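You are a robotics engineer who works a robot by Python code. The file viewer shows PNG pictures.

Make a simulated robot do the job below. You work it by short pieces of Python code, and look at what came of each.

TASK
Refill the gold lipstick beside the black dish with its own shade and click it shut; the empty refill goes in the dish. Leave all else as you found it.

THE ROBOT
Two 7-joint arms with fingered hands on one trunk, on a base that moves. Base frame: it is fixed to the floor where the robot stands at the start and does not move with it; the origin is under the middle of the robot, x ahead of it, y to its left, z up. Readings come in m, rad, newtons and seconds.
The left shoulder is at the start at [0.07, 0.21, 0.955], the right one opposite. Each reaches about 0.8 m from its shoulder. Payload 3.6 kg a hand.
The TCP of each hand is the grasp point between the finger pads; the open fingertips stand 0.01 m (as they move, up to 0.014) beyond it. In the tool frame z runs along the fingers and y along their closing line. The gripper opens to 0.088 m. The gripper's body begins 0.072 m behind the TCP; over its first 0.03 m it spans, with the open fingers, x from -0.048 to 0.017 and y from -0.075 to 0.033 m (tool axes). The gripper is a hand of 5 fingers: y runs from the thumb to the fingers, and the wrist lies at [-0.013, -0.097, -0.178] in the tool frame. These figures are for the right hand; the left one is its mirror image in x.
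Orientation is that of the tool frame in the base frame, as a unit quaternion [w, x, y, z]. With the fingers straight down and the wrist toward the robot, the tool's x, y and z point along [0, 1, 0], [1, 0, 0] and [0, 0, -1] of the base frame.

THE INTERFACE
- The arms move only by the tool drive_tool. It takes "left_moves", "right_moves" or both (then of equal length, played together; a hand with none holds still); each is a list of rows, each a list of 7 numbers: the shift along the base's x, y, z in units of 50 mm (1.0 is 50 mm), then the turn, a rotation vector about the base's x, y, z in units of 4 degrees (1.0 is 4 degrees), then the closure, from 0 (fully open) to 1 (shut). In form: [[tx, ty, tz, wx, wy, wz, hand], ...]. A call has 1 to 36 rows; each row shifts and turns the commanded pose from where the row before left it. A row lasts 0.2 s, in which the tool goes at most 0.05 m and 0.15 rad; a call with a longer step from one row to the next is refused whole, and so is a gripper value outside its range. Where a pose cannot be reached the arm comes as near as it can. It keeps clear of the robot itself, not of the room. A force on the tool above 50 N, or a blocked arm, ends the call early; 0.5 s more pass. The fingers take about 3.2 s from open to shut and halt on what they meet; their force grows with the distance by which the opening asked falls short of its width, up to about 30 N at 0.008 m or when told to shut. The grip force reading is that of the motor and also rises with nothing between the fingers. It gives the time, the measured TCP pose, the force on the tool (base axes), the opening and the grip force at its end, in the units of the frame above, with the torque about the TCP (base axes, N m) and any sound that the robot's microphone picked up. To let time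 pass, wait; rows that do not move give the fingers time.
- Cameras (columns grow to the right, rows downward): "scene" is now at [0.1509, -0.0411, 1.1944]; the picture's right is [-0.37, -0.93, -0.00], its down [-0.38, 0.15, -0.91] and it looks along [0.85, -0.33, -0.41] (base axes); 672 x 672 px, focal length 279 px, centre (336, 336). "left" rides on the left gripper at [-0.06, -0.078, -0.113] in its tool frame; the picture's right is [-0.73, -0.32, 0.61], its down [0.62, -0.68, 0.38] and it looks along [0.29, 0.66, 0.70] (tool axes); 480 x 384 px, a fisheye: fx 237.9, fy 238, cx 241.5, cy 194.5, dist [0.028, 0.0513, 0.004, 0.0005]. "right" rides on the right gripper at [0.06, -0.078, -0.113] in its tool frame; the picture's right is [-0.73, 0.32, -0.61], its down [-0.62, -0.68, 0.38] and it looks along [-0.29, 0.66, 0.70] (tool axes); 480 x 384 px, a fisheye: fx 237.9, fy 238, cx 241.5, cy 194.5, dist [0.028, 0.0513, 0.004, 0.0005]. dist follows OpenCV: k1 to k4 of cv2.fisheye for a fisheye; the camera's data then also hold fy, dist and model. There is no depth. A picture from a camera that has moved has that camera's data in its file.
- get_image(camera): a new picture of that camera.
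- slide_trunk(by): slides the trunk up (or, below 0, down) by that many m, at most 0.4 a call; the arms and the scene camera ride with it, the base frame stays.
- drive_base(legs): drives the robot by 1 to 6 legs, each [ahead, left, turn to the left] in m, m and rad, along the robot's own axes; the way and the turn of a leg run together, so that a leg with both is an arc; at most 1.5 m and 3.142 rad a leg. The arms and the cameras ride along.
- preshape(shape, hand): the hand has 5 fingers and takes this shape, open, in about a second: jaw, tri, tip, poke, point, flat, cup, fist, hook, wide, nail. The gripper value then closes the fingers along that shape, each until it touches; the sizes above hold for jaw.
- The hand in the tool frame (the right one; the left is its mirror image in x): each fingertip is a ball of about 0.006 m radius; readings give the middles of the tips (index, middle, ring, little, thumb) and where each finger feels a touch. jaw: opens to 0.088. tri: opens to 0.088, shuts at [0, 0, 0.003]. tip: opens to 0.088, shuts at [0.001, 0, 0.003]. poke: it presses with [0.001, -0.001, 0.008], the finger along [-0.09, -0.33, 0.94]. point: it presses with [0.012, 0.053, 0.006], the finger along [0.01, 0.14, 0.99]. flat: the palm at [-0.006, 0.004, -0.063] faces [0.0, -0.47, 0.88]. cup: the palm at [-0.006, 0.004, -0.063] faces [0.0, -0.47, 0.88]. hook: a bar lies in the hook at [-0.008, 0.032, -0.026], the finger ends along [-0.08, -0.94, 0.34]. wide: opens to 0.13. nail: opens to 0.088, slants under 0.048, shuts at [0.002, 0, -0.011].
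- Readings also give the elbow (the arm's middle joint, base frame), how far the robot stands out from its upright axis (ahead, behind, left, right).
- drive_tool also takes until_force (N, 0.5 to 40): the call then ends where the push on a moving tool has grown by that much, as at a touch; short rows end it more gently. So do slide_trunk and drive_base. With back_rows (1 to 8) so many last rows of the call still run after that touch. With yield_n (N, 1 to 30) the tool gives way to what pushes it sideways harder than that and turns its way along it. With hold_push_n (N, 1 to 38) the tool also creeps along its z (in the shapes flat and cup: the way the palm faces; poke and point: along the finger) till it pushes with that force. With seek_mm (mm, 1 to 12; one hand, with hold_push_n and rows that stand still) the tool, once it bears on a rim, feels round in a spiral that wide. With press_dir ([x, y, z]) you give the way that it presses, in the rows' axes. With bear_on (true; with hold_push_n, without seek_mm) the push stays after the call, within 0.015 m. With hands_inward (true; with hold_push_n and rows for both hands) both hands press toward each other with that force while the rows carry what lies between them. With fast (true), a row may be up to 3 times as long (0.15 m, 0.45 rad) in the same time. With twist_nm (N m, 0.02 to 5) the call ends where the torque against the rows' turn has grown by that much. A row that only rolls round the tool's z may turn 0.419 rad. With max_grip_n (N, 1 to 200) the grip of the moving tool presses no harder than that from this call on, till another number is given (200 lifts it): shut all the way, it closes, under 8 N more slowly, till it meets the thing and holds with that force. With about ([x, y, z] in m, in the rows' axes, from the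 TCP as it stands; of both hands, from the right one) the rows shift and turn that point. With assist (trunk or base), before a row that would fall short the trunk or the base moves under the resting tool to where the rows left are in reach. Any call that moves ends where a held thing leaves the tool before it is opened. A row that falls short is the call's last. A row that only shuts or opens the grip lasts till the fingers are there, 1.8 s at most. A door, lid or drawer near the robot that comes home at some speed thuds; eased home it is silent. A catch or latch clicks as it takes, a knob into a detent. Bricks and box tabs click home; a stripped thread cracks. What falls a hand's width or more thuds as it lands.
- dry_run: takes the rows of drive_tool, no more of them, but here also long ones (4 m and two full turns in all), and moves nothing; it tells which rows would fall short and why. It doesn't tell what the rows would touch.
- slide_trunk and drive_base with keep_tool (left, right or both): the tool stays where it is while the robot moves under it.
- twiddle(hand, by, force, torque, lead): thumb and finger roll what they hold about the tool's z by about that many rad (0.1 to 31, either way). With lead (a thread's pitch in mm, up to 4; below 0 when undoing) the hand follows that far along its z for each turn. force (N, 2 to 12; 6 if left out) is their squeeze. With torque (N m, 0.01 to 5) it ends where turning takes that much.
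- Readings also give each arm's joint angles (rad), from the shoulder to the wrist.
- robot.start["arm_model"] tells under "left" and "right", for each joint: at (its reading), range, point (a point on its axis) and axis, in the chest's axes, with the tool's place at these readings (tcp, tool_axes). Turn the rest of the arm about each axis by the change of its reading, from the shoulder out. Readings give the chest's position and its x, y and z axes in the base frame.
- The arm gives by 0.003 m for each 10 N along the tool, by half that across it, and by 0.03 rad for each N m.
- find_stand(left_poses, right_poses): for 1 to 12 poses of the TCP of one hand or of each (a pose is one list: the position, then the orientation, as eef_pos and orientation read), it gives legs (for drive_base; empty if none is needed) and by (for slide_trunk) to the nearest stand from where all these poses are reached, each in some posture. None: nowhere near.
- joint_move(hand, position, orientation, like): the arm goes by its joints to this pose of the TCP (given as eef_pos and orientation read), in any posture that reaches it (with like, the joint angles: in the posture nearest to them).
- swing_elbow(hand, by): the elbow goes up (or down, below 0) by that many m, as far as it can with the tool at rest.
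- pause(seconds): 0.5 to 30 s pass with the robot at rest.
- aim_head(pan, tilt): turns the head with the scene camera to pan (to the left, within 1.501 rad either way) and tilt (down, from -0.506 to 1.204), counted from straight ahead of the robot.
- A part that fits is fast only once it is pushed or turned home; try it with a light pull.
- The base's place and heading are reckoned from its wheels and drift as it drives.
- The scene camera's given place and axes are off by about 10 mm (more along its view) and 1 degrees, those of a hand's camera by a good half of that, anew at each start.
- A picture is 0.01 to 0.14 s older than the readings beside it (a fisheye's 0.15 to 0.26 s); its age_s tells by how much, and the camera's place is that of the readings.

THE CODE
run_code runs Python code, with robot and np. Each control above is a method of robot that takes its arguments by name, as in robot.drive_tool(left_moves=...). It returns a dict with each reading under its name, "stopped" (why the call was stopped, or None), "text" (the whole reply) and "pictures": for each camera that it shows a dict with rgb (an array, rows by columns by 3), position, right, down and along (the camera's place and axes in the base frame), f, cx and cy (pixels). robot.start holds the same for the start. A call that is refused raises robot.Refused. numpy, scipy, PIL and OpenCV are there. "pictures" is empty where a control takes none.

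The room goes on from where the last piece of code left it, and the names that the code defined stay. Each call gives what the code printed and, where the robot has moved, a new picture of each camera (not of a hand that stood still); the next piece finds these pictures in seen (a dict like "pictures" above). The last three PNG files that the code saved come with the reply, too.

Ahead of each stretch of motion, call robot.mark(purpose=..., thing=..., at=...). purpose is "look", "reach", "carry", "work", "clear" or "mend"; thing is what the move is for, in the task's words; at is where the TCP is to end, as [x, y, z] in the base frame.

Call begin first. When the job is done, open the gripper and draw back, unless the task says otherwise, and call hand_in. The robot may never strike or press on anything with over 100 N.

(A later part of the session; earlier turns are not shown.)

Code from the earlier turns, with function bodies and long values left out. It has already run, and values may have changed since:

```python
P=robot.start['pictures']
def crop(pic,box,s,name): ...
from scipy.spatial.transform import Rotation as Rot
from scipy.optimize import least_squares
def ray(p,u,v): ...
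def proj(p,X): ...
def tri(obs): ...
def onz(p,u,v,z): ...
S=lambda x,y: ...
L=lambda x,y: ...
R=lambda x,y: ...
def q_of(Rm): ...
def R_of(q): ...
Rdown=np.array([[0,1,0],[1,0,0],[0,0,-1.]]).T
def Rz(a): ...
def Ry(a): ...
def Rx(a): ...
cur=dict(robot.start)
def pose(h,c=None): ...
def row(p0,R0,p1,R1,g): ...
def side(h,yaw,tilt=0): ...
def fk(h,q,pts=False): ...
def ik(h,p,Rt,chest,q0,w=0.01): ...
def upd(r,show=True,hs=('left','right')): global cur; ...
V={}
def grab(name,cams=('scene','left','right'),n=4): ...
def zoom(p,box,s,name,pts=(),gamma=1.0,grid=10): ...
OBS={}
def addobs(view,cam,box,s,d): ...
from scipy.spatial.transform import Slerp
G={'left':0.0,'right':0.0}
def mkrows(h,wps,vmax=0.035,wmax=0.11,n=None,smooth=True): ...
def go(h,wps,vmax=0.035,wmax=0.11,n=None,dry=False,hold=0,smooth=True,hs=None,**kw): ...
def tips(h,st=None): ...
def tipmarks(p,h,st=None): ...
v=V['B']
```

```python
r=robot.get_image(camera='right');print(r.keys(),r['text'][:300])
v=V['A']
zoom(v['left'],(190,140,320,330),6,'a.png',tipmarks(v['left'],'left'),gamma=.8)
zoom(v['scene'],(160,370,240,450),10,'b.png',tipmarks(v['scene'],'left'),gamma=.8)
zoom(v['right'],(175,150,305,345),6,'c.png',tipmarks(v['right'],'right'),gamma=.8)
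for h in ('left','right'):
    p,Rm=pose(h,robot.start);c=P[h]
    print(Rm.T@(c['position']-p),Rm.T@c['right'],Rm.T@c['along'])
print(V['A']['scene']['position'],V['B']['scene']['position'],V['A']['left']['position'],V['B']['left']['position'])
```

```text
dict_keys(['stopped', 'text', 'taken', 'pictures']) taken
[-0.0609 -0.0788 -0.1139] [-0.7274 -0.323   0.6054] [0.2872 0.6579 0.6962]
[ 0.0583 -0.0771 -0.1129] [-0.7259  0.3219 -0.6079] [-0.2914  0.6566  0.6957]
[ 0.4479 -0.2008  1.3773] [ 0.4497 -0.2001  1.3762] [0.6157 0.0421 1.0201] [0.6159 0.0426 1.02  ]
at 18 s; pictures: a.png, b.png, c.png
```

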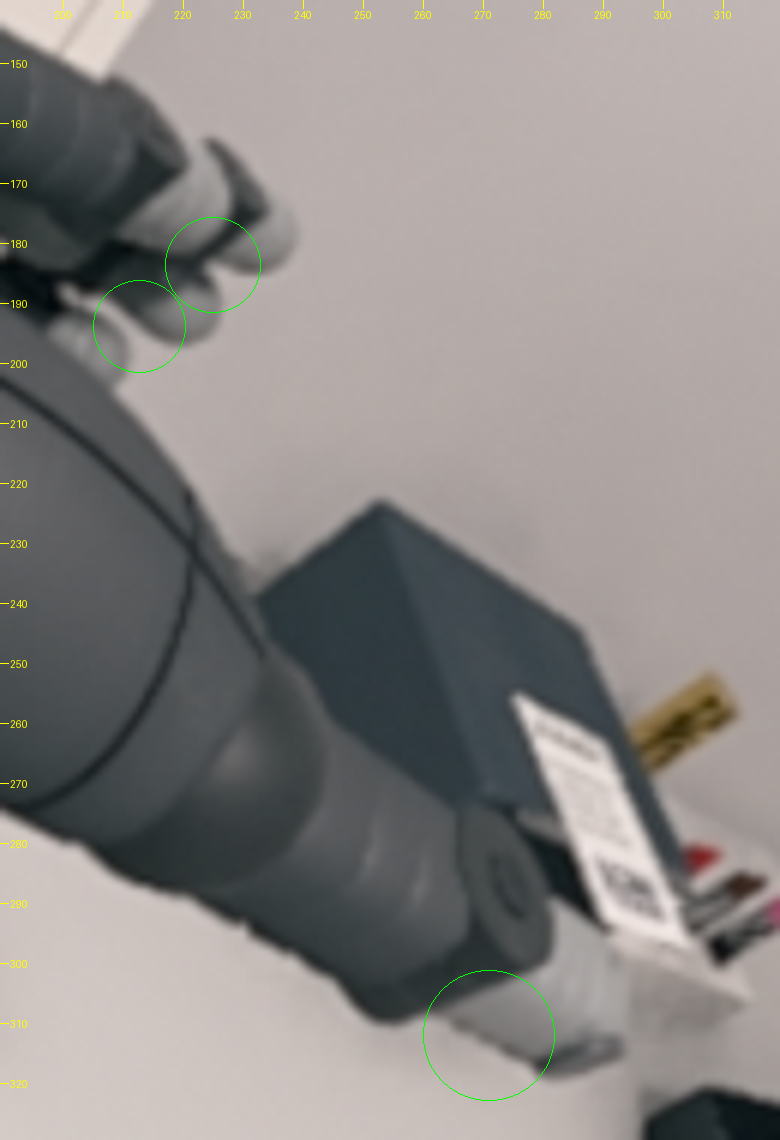

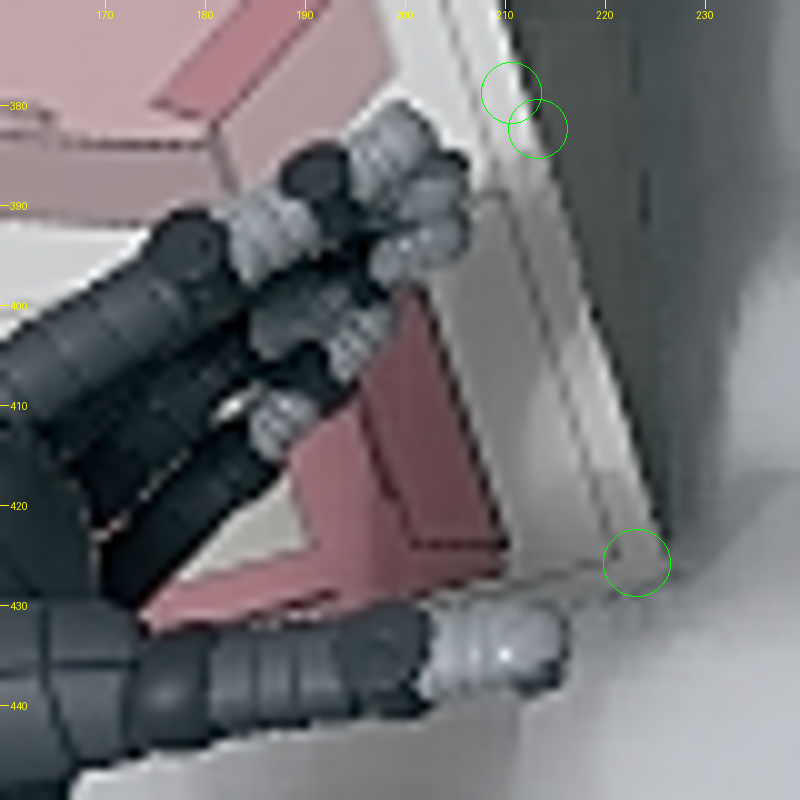

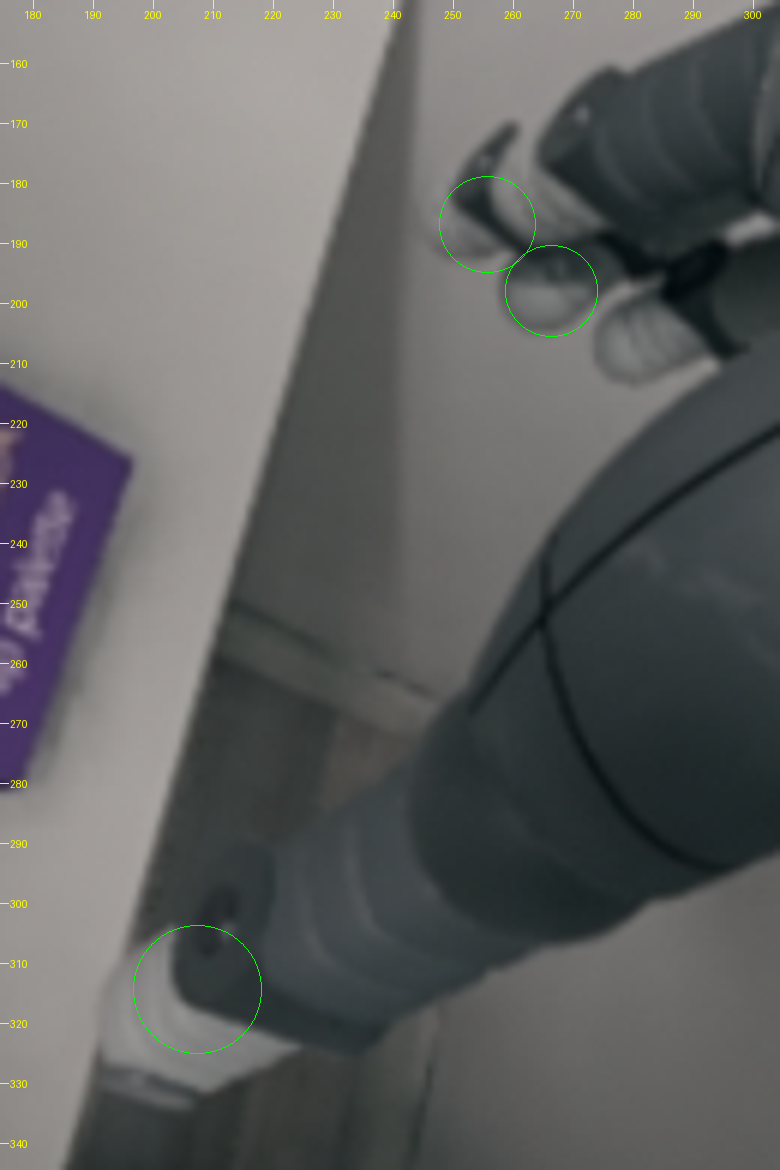

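```python
CT={'right':np.array([0.06,-0.078,-0.113]),'left':np.array([-0.06,-0.078,-0.113])}
def orth(a,b):
    a=np.array(a);b=np.array(b);M=np.array([a,np.cross(b,a),b]).T;U,_,Vt=np.linalg.svd(M);return U@Vt
CR={'right':orth([-0.7262,0.3226,-0.6071],[-0.2903,0.6566,0.696]),'left':orth([-0.7262,-0.3226,0.6071],[0.2903,0.6566,0.696])}
def camR(p):return np.array([p['right'],p['down'],p['along']]).T
def toolfromcam(p):
    h=p['cam'];Rm=camR(p)@CR[h].T;return p['position']-Rm@CT[h],Rm
for k in 'AB':
    for h in('left','right'):print(k,h,toolfromcam(V[k][h])[0],V[k][h]['state'][h+'_eef_pos'])
V['S']={c:dict(P[c],cam=c,state=robot.start) for c in P}
addobs('B','right',(165,160),7,dict(top=(347,304),bot=(127,457),R0=(537,302),R1=(643,392),R4=(350,895)))
addobs('B','right',(0,55),4.5,dict(lab1=(187,216),lab2=(320,380),box1=(356,44),box2=(634,362),boxb3=(262,740),rk1=(529,686),rk2=(397,792),rk3=(755,1161),rk4=(851,1043),h1a=(469,797),h1b=(518,848),h1c=(571,802),h2a=(582,923),h2b=(631,973),h3a=(700,1044),h3b=(750,1093),strip=(178,620)))
addobs('A','right',(20,0),6,dict(rk1=(557,455),rk2=(477,515),rk3=(790,729),rk4=(840,677),h1a=(532,517),h1b=(574,544),h1c=(606,517),h2a=(634,585),h2b=(676,613),h3a=(736,655),h3b=(775,683),strip=(342,347)))
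addobs('B','scene',(350,270),9,dict(top=(256,410),bot=(227,601),R0=(378,282),R1=(421,268),R4=(552,414),rk1=(100,741),rk2=(150,838),rk3=(534,757)))
addobs('A','scene',(160,370),10,dict(L0=(398,134),L1=(437,192),L4=(528,642)))
addobs('A','left',(190,140),6,dict(L0=(254,229),L1=(177,298),L4=(560,1003)))
addobs('A','right',(175,150),6,dict(R0=(478,220),R1=(548,297),R2=(638,340),R4=(163,1020)))
addobs('S','scene',(270,290),5,dict(top=(357,104),lab1=(148,206),lab2=(226,186),lab3=(294,234),lab4=(212,254),box1=(54,185),box2=(222,149),boxb4=(138,360),boxb3=(311,313)))
addobs('S','left',(290,10),5,dict(top=(309,134),bot=(349,250),lab1=(187,425),lab2=(251,350),lab3=(385,393),lab4=(320,481),box1=(56,440),box2=(198,282),boxb4=(258,602),boxb3=(400,435),rk3=(552,205),rk2=(411,349)))
addobs('S','right',(170,20),6,dict(top=(610,330),lab1=(265,143),lab2=(357,213),lab3=(309,281),lab4=(204,206),box1=(242,65),box2=(434,212),boxb4=(90,255),boxb3=(302,402)))
def corr(p,e,base=None,dv=None):
    q=dict(p);Rc=camR(p);pos=p['position']+Rc@e[:3];Rc=Rc@Rot.from_rotvec(e[3:6]).as_matrix()
    if dv is not None: pos=pos+dv
    if base is not None:
        Rb=Rz(np.degrees(base[2]));pos=Rb@pos+np.r_[base[:2],0];Rc=Rb@Rc
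    q.update(position=pos,right=Rc[:,0],down=Rc[:,1],along=Rc[:,2]);return q
import re
def istip(n):return re.fullmatch('[LR][0-4]',n)
def bundle(verbose=True):
    global E,PT
    cnt={}
    for k in OBS:
        for n in OBS[k]:
            if not istip(n):cnt[n]=cnt.get(n,0)+1
    names=[n for n in cnt if cnt[n]>1];keys=list(OBS)
    X0=[tri([(V[a][c],*OBS[a,c][n]) for (a,c) in OBS if n in OBS[a,c]])[0] for n in names]
    ci={'scene':0,'left':1,'right':2};nk=len(keys)
    def res(x,lab=False):
        e=x[:18].reshape(3,6);b=x[18:21];dv=x[21:21+3*nk].reshape(-1,3);X=x[21+3*nk:].reshape(-1,3);out=[];L=[]
        for i,(a,c) in enumerate(keys):
            q=corr(V[a][c],e[ci[c]],b if a=='S' else None,dv[i]);q0=corr(V[a][c],e[ci[c]])
            for n,uv in OBS[a,c].items():
                if istip(n):
                    h='left' if n[0]=='L' else 'right';p,Rm=toolfromcam(V[a][h]);Xp=p+Rm@np.array(V[a][h]['state'][h+'_fingertips'][int(n[1])])
                    sg=(2.5 if n[1]=='4' else 1.2) if c==h else 0.8
                    d=proj(q0 if c==h else q,Xp)-uv
                elif n in names: d=proj(q,X[names.index(n)])-uv;sg=0.4
                else: continue
                out+=list(d/sg);L.append((a,c,n,d))
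        if lab:return L
        return np.r_[out,e[0,:3]/.01,e[0,3:]/.015,e[1:,:3].ravel()/.005,e[1:,3:].ravel()/.008,b/[.01,.01,.01],dv.ravel()/.0005]
    s=least_squares(res,np.r_[np.zeros(21+3*nk),np.ravel(X0)],loss='soft_l1',f_scale=2,x_scale=0.001)
    E={c:s.x[6*i:6*i+6] for c,i in ci.items()};PT=dict(zip(names,s.x[21+3*nk:].reshape(-1,3)))
    sd=np.sqrt(np.diag(np.linalg.inv(s.jac.T@s.jac)))
    for c,i in ci.items():print(c,E[c],'sd',sd[6*i:6*i+6])
    print('base',s.x[18:21],'cost',s.cost,len(s.fun))
    if verbose:
        for i,n in enumerate(names):print(n,PT[n],sd[21+3*nk+3*i:24+3*nk+3*i])
    for a,c,n,d in res(s.x,True):
        if np.linalg.norm(d)>1.0:print('  res',a,c,n,d)
bundle()
C=lambda a,c:corr(V[a][c],E[c])
```

```text
A left [ 0.7267 -0.0387  0.9602] [0.7275, -0.0378, 0.9596]
A right [ 0.6703 -0.6231  1.0457] [0.669, -0.6236, 1.0435]
B left [ 0.7269 -0.0383  0.9601] [0.7277, -0.0374, 0.9595]
B right [ 0.9245 -0.4399  0.9658] [0.9244, -0.439, 0.9634]
scene [ 0.0029 -0.0028  0.0128  0.0101  0.0173 -0.0049] sd [0.0032 0.0025 0.0016 0.0036 0.0046 0.0027]
left [-0.0055  0.0033  0.0001 -0.0076  0.0091  0.0016] sd [0.0009 0.0009 0.0013 0.0023 0.0034 0.0027]
right [ 0.004  -0.0027  0.0053 -0.0046 -0.0066 -0.0011] sd [0.0006 0.0005 0.0013 0.0019 0.0025 0.0018]
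base [-0.0054  0.0049 -0.0048] cost 42.11485092392808 265
lab1 [ 0.8939 -0.2378  0.8758] [0.001  0.0007 0.0011]
lab2 [ 0.9031 -0.2883  0.8765] [0.001  0.0007 0.0011]
lab3 [ 0.8288 -0.3029  0.8744] [0.001  0.0008 0.0011]
lab4 [ 0.8188 -0.2521  0.8741] [0.0011 0.0008 0.0013]
box1 [ 0.9507 -0.1938  0.8738] [0.0012 0.0007 0.0011]
box2 [ 0.9719 -0.3087  0.8745] [0.0012 0.0007 0.0012]
boxb3 [ 0.8678 -0.3289  0.8029] [0.0011 0.0007 0.0015]
boxb4 [ 0.8471 -0.2137  0.8015] [0.0013 0.0008 0.0016]
top [ 0.9941 -0.413   0.8841] [0.0014 0.0007 0.0014]
bot [ 0.9946 -0.4133  0.8034] [0.0016 0.0008 0.0018]
g2 [ 0.7563 -0.324   0.8138] [0.0012 0.0014 0.0017]
rk1 [ 0.9265 -0.3547  0.8234] [0.0013 0.0007 0.0018]
rk2 [ 0.8853 -0.3607  0.8247] [0.0011 0.0007 0.0015]
rk3 [ 0.9018 -0.4786  0.8229] [0.0012 0.0008 0.0016]
rk4 [ 0.9436 -0.4751  0.815 ] [0.0015 0.0009 0.0019]
h1a [ 0.8989 -0.3704  0.824 ] [0.0012 0.0007 0.0019]
h1b [ 0.9018 -0.3864  0.824 ] [0.0012 0.0007 0.0019]
h1c [ 0.9188 -0.3843  0.8245] [0.0013 0.0007 0.002 ]
h2a [ 0.9041 -0.4093  0.8244] [0.0013 0.0007 0.0019]
h2b [ 0.9065 -0.4253  0.8244] [0.0013 0.0007 0.0018]
h3a [ 0.9094 -0.4485  0.8244] [0.0013 0.0007 0.0018]
h3b [ 0.9109 -0.4648  0.8255] [0.0013 0.0007 0.0018]
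strip [ 0.8575 -0.322   0.8727] [0.001  0.0008 0.0016]
  res A scene L0 [0.4464 1.2005]
  res A scene L1 [-0.6254 -0.8927]
  res A right rk4 [ 1.1491 -0.0441]
  res A right R1 [-0.4947 -1.2018]
  res A left L4 [-0.9769 -1.076 ]
  res B right R1 [1.0061 0.3593]
  res B right R4 [0.4841 1.5709]
at 18 s; pictures: none, as the robot has not moved
```

```python
def circ(p,c,r,ax=(0,0,1),n=28):
    ax=np.array(ax,float);ax/=np.linalg.norm(ax);a=np.cross(ax,[1,0,0.01]);a/=np.linalg.norm(a);b=np.cross(ax,a)
    return [proj(p,np.array(c)+r*(np.cos(t)*a+np.sin(t)*b)) for t in np.linspace(0,2*np.pi,n,endpoint=False)]
b=C('B','right');a=C('A','right')
print('wall',onz(b,167,172,.802),onz(b,240,244,.802),onz(b,303,307,.802),onz(a,245,140,.802))
LP=np.array([0.9943,-0.4131,0.8025])
def lipmarks(p):return circ(p,LP,.0105)+circ(p,LP+[0,0,.0815],.0112)+circ(p,LP+[0,0,.02],.0107)
zoom(a,(135,48,185,98),18,'a.png',lipmarks(a),gamma=.8)
zoom(b,(168,185,230,240),15,'b.png',lipmarks(b),gamma=.8)
zoom(b,(168,185,230,240),15,'c.png',gamma=.8)
```

```text
wall [ 1.0221 -0.3408  0.802 ] [ 1.0541 -0.4871  0.802 ] [ 1.0816 -0.6508  0.802 ] [ 1.0777 -0.6578  0.802 ]
at 18 s; pictures: a.png, b.png, c.png
```

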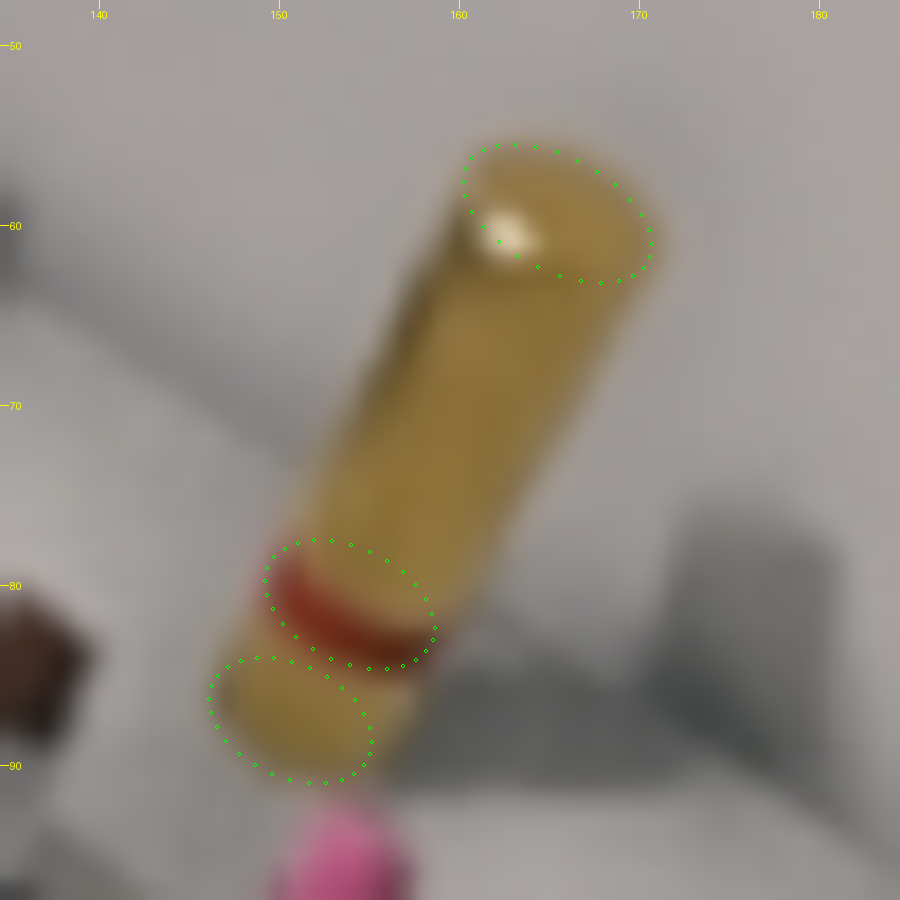

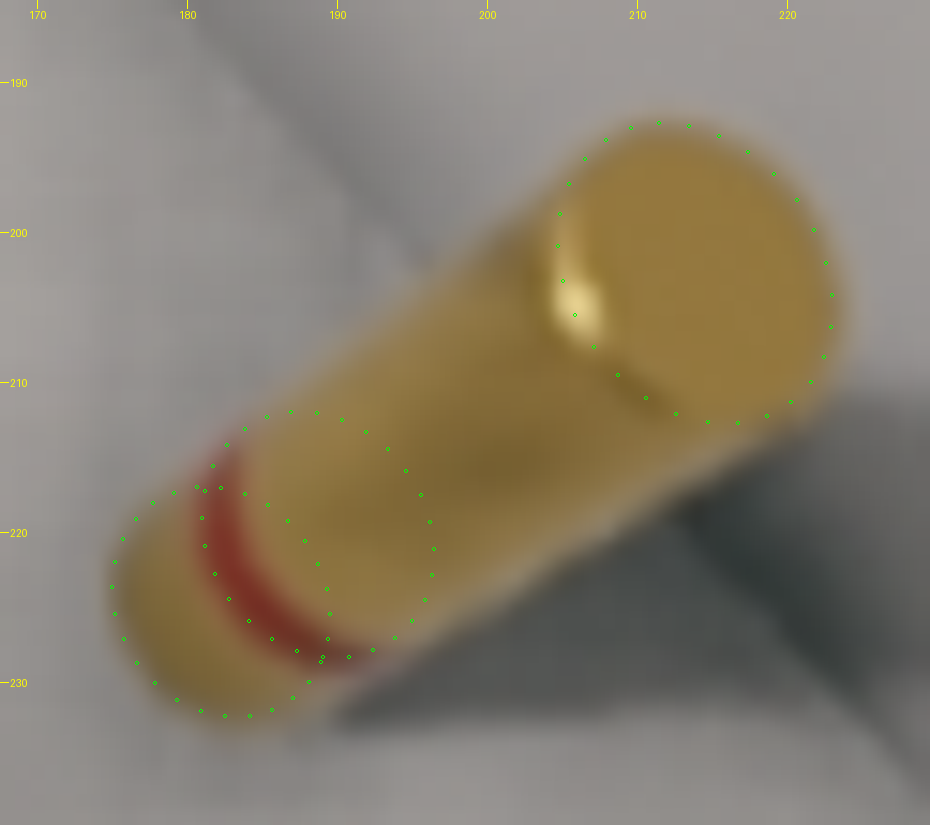

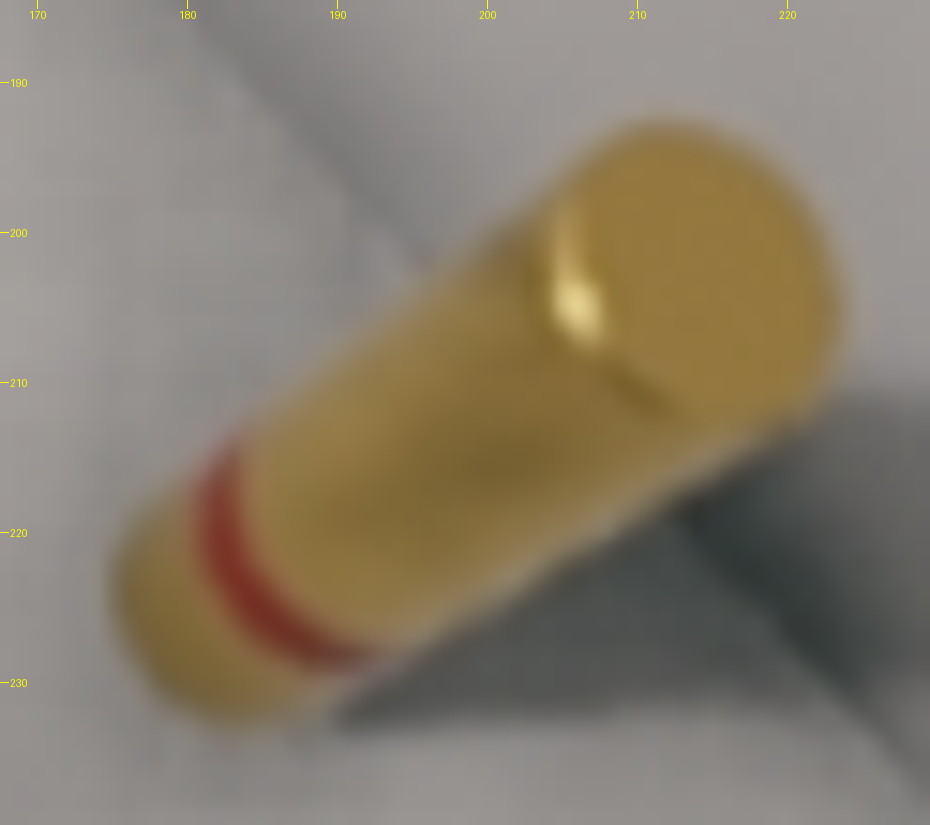

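```python
print('shadow on wall',tri([(a,20+968/6-.5,468/6-.5),(b,165+466/7-.5,160+365/7-.5)]))
print('shadow foot',tri([(a,20+975/6-.5,560/6-.5),(b,165+478/7-.5,160+505/7-.5)]))
def intool(p):
    pos,Rm=toolfromcam(p);q=corr(p,E[p['cam']])
    q.update(position=Rm.T@(q['position']-pos),right=Rm.T@q['right'],down=Rm.T@q['down'],along=Rm.T@q['along']);return q
def onplane(p,u,v,k,val):
    o,d=ray(p,u,v);return o+d*(val-o[k])/d[k]
bt=intool(V['B']['right'])
for n,(u,v,x) in dict(iDIP=(247.5,185,.014),iPIP=(267,167.5,.016),mDIP=(275,205,-.008),mPIP=(297,188,-.008),tIP=(219,287,.008)).items():print(n,onplane(bt,u,v,0,x))
zoom(b,(225,135,345,235),9,'a.png',gamma=.6)
zoom(b,(130,120,320,330),5,'b.png',gamma=1)
zoom(C('A','scene'),(540,290,672,410),7,'c.png',gamma=.7)
```

```text
shadow on wall (array([ 1.0601, -0.4401,  0.8248]), [0.0026, 0.0026])
shadow foot (array([ 1.0594, -0.4658,  0.7972]), [0.0012, 0.0012])
iDIP [ 0.014   0.0339 -0.0098]
iPIP [ 0.016   0.0352 -0.03  ]
mDIP [-0.008   0.0324 -0.0142]
mPIP [-0.008   0.0385 -0.0322]
tIP [ 0.008  -0.0359 -0.0168]
at 18 s; pictures: a.png, b.png, c.png
```

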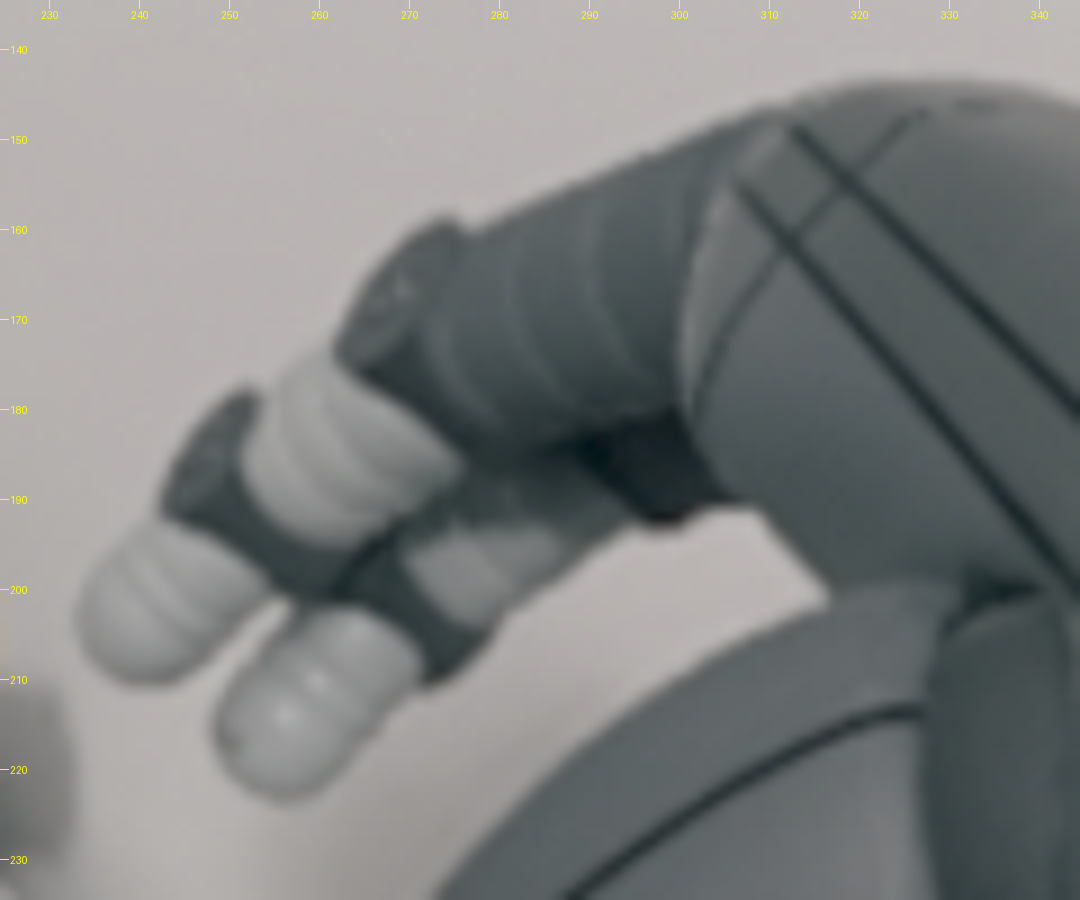

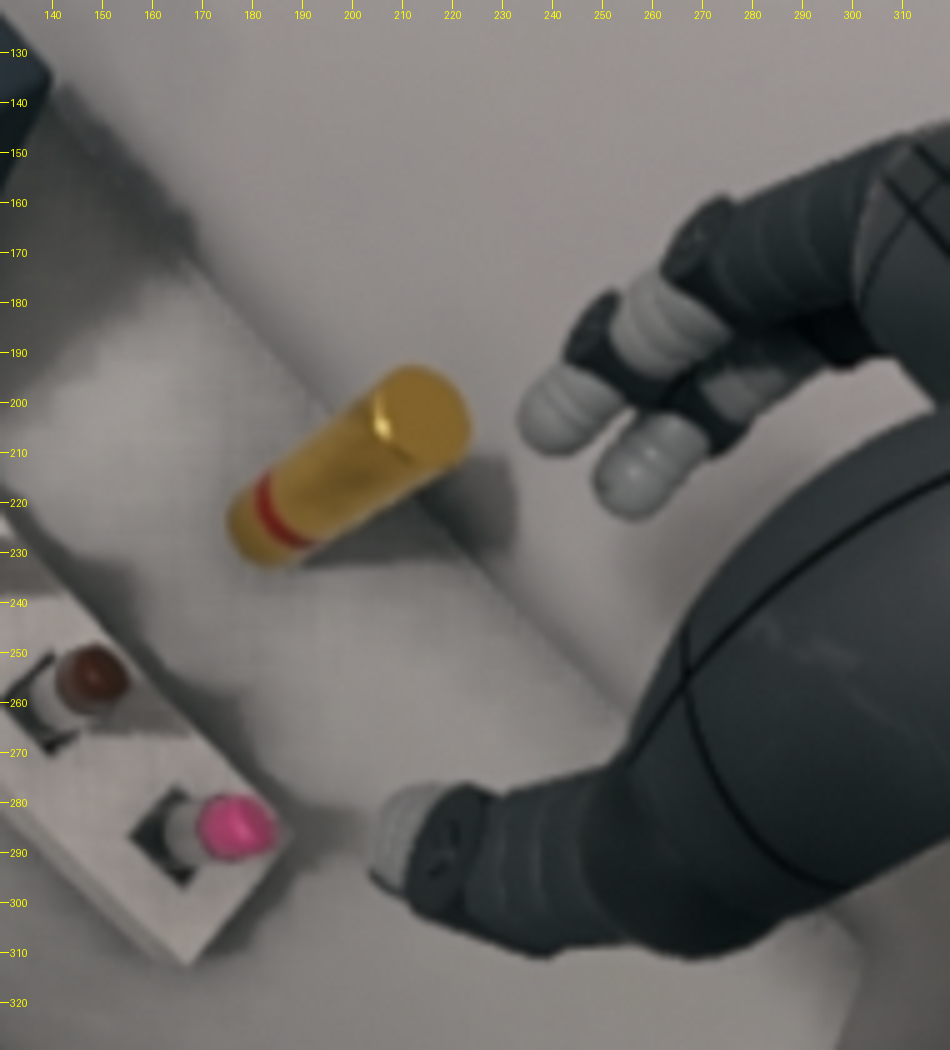

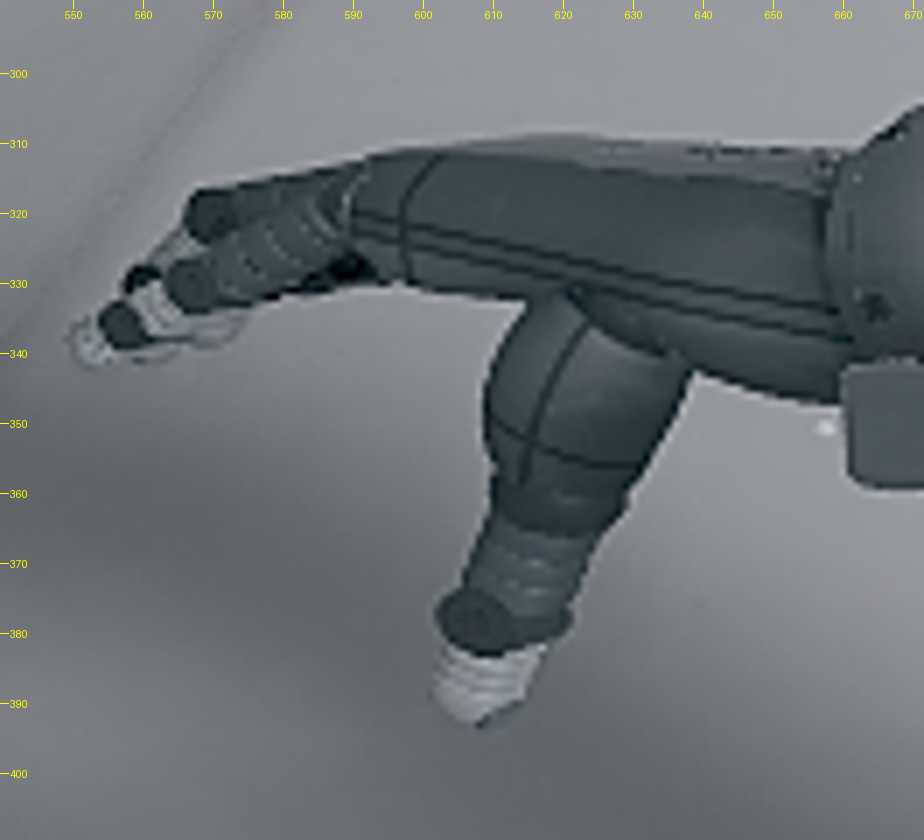

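```python
def pose(h,c=None):
    if c is not None: return np.array(c[h+'_eef_pos']),R_of(c[h+'_orientation'])
    p=dict(robot.get_image(camera=h)['pictures'][h],cam=h);pos,Rm=toolfromcam(p);U,_,Vt=np.linalg.svd(Rm);return pos,U@Vt
robot.mark(purpose="reach",thing="gold lipstick",at=[0.994,-0.413,0.868])
go('right',[([0.993,-0.4133,0.912],Rz(12)@Rdown,0.60)],vmax=0.022)
v=grab('C');print(pose('right'))
c=C('C','right')
zoom(c,(150,170,300,330),7,'a.png',lipmarks(c))
zoom(c,(0,100,200,384),4,'b.png')
zoom(C('C','scene'),(340,265,440,375),9,'c.png')
```

```text
t 20.3 stopped: None
   right_eef_pos: [0.9876, -0.4145, 0.9138]
   right_orientation: [0.01, 0.63, 0.776, 0.008]
   right_ft_force: [-19.1, -3.5, 8.1]
   right_ft_torque: [0.13, -0.89, -0.15]
   right_gripper_width: 0.0316
   right_gripper_force: 0.1
   right_shape: tri
   right_fingertips: [[0.0074, 0.0239, 0.0045], [-0.0077, 0.0149, 0.002], [-0.0211, -0.0067, -0.0467], [-0.0311, -0.007, -0.0518], [-0.0002, -0.0243, 0.003]]
   right_touch: [-, [-0.0075, 0.046, -0.0274], -, -, -]
   right_joint angles: [1.089, 0.588, -0.965, 1.19, 0.909, -1.052, 0.269]
   right_elbow: [0.621, -0.5497, 1.0635]
   right joints allow a turn about the tool's z of: [1.571, -0.873]
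   robot x, y, heading: [0.3094, -0.1876, -0.004]
   chest position: [0.3027, -0.1863, 1.1752]
(array([ 0.9888, -0.4157,  0.9164]), array([[-0.2054,  0.9783,  0.0263],
       [ 0.9787,  0.2055,  0.0005],
       [-0.0049,  0.0258, -0.9997]]))
at 20 s; pictures: scene, right, left, a.png, b.png, c.png
```

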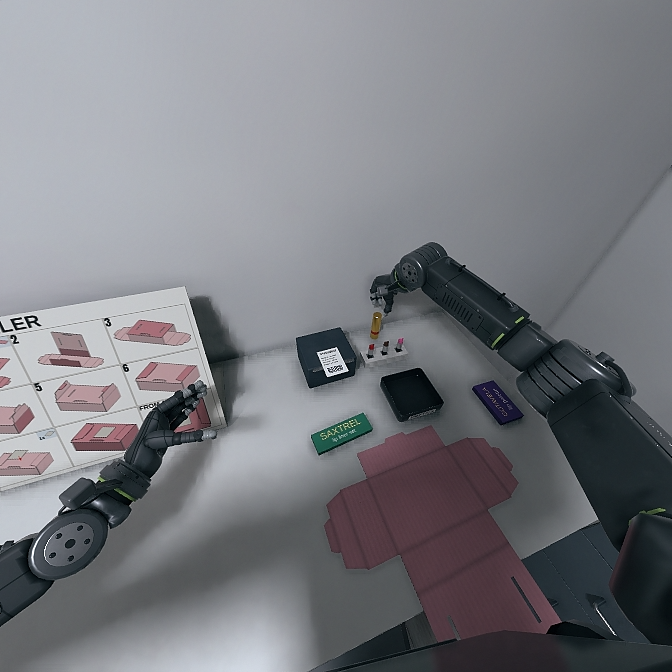

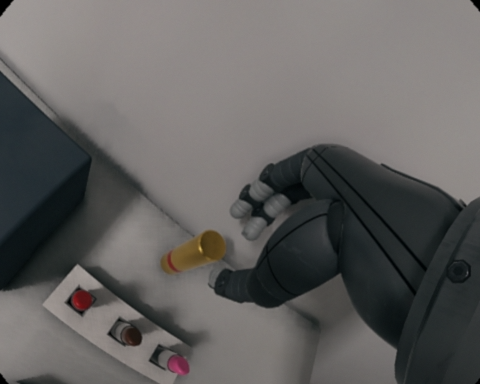

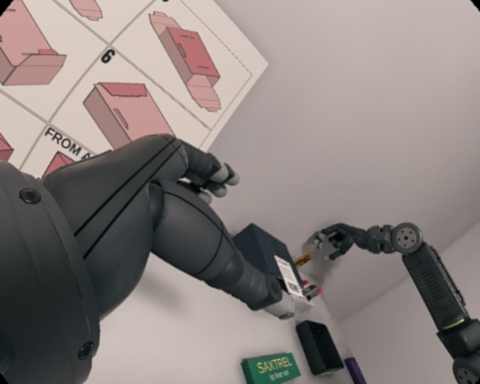

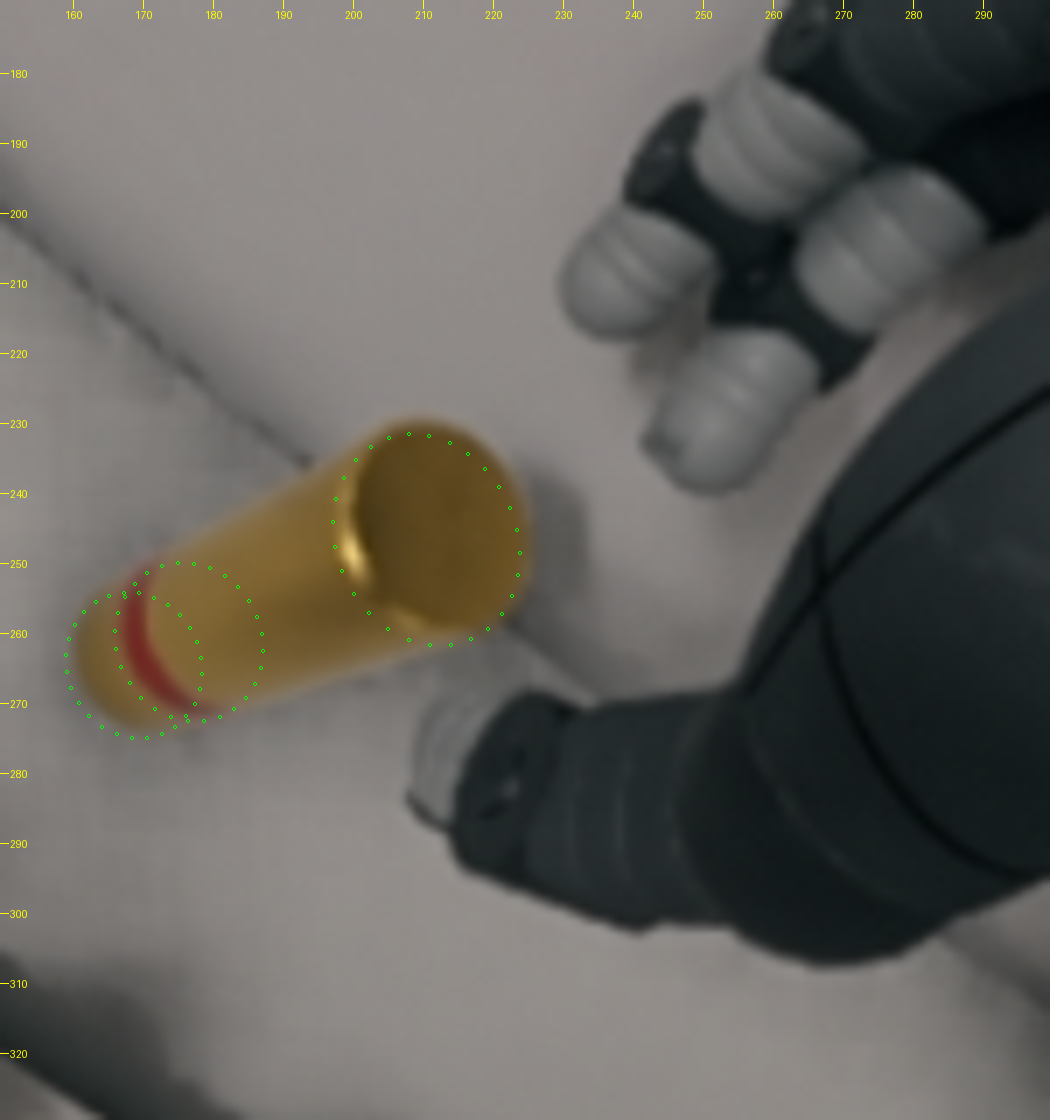

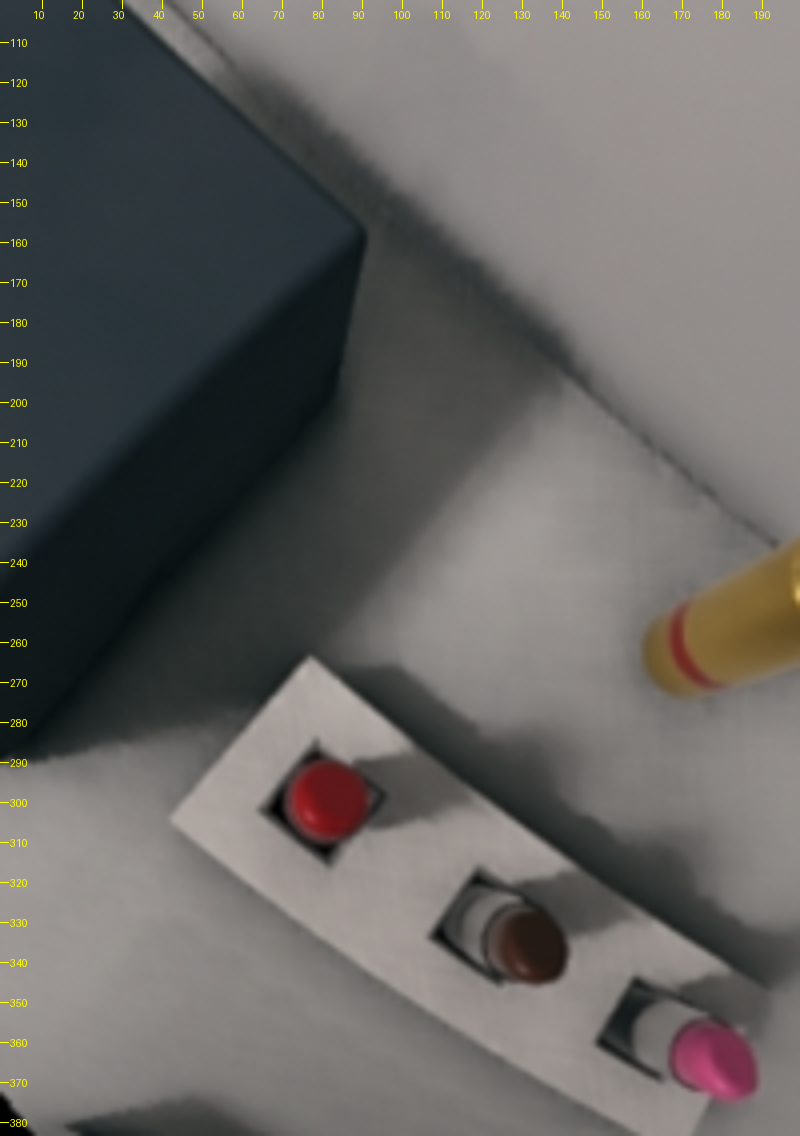

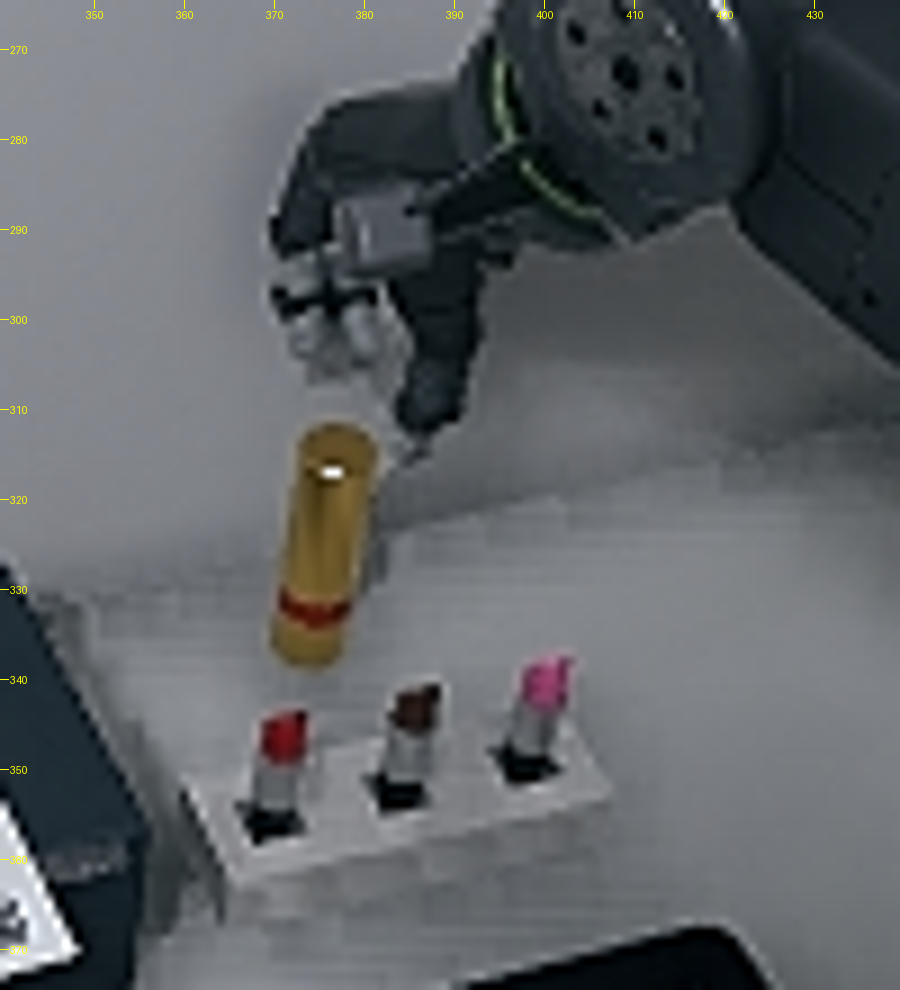

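```python
def cmdpose(h):
    r=robot.dry_run(**{h+'_moves':[[0,0,0,0,0,0,G[h]]]})
    B=np.array(r[h+' fingertips at the last pose, as now bent (base frame)']);return B
B=cmdpose('right');print(B);T=np.array(cur['right_fingertips'])
print('vs reading',(B-tips('right')).mean(0));print('vs commanded',(B-(T@(Rz(12)@Rdown).T+[0.993,-0.4133,0.912])).mean(0))
p,Rm=pose('right');print('vs cam',(B-(T@Rm.T+p)).mean(0))
nW=np.array([0.984,0.178,0]);Wp=p+Rm@[-0.0075,0.046,-0.0274];print('wall from lipstick',(Wp-LP)@nW)
SPH=np.array([[-.0075,.043,-.028,.008],[-.0075,.034,-.01,.007],[.008,.034,-.03,.0085],[.007,.030,-.009,.007],[.009,.021,-.06,.011],[.06,-.078,-.113,.02]])
for yaw in (12,-10,-20,-30,-40,-47,-55):
    print(yaw,(SPH[:,:3]@(Rz(yaw)@Rdown).T)@nW+SPH[:,3])
go('right',[([0.975,-0.416,0.918],Rz(5)@Rdown,None),([0.9935,-0.413,0.905],Rz(-47)@Rdown,None),([0.9943,-0.413,0.868],None,None),([0.98,-0.413,0.97],None,None)],dry=True)
```

```text
[[ 1.015 -0.401  0.908]
 [ 1.01  -0.417  0.91 ]
 [ 0.992 -0.434  0.959]
 [ 0.993 -0.444  0.964]
 [ 0.97  -0.418  0.91 ]]
vs reading [ 0.0065  0.002  -0.0015]
vs commanded [0.0007 0.0008 0.0004]
vs cam [ 0.0053  0.0032 -0.004 ]
wall from lipstick 0.03958094500578784
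12 [ 0.0512  0.0412  0.0422  0.0368  0.0317 -0.0598]
-10 [ 0.0457  0.0363  0.0432  0.0376  0.0338 -0.0324]
-20 [ 0.0414  0.0326  0.0419  0.0364  0.0337 -0.0171]
-30 [ 0.036   0.0281  0.0396  0.0344  0.0328 -0.0008]
-40 [0.0297 0.023  0.0364 0.0316 0.0313 0.0163]
-47 [0.025  0.0191 0.0336 0.0291 0.0299 0.0283]
-55 [0.0192 0.0144 0.03   0.0259 0.028  0.0418]
16 every row is in reach
right fingertips at the last pose, as now bent (base frame): [[1.006, -0.423, 0.961], [0.989, -0.427, 0.963], [0.966, -0.421, 1.013], [0.958, -0.428, 1.018], [0.968, -0.393, 0.964]]
at 20 s; pictures: scene
```

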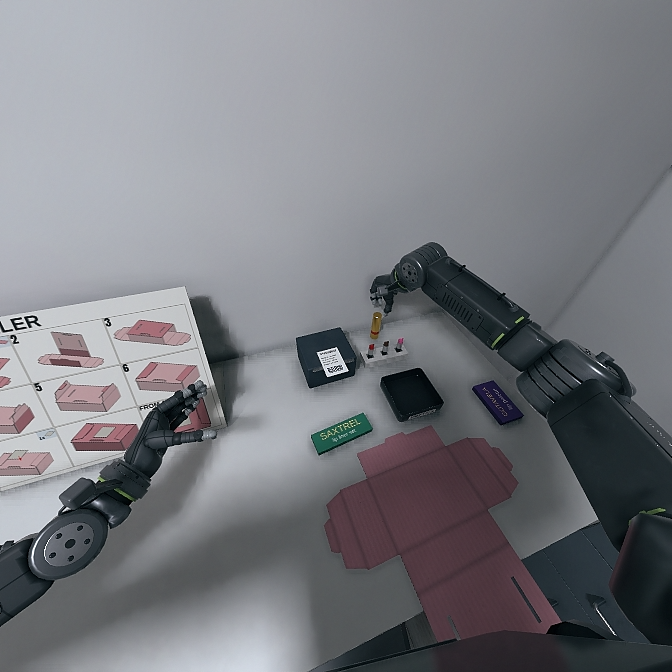

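```python
START={}
_pose=pose
def pose(h,c=None):
    if c is None and h in START: return START.pop(h)
    return _pose(h,c)
robot.mark(purpose="mend",thing="gold lipstick",at=[0.991,-0.414,0.908])
START['right']=(np.array([0.993,-0.4133,0.912]),Rz(12)@Rdown)
go('right',[([0.973,-0.417,0.916],Rz(7)@Rdown,None),([0.981,-0.4155,0.914],Rz(-28)@Rdown,None),([0.991,-0.4138,0.908],Rz(-46)@Rdown,None)],vmax=0.012,wmax=0.1)
v=grab('D');print(pose('right'))
c=C('D','right')
zoom(c,(150,170,300,330),7,'a.png',lipmarks(c))
zoom(c,(0,0,480,384),2.5,'b.png',grid=20)
zoom(C('D','left'),(270,195,400,305),8,'c.png',lipmarks(C('D','left')))
```

```text
t 23.3 stopped: None
   right_eef_pos: [0.9902, -0.4128, 0.9078]
   right_orientation: [0.001, 0.927, 0.375, -0.002]
   right_ft_force: [0.5, 0.1, -0.6]
   right_ft_torque: [-0.02, -0.02, 0.02]
   right_gripper_width: 0.036
   right_gripper_force: 0.1
   right_shape: tri
   right_fingertips: [[0.0074, 0.0239, 0.0045], [-0.0081, 0.0233, 0.003], [-0.0211, -0.0067, -0.0467], [-0.0311, -0.007, -0.0518], [-0.0002, -0.0243, 0.003]]
   right_joint angles: [1.365, 0.428, -1.477, 1.058, 0.756, -1.415, 1.506]
   right_elbow: [0.6601, -0.5008, 1.1177]
   right joints allow a turn about the tool's z of: [0.524, -1.92]
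   robot x, y, heading: [0.3097, -0.1875, -0.002]
   chest position: [0.3099, -0.1856, 1.1754]
(array([ 0.9918, -0.4133,  0.9087]), array([[ 0.7183,  0.6957, -0.0043],
       [ 0.6957, -0.7183, -0.0018],
       [-0.0044, -0.0017, -1.    ]]))
at 23 s; pictures: scene, right, left, a.png, b.png, c.png
```

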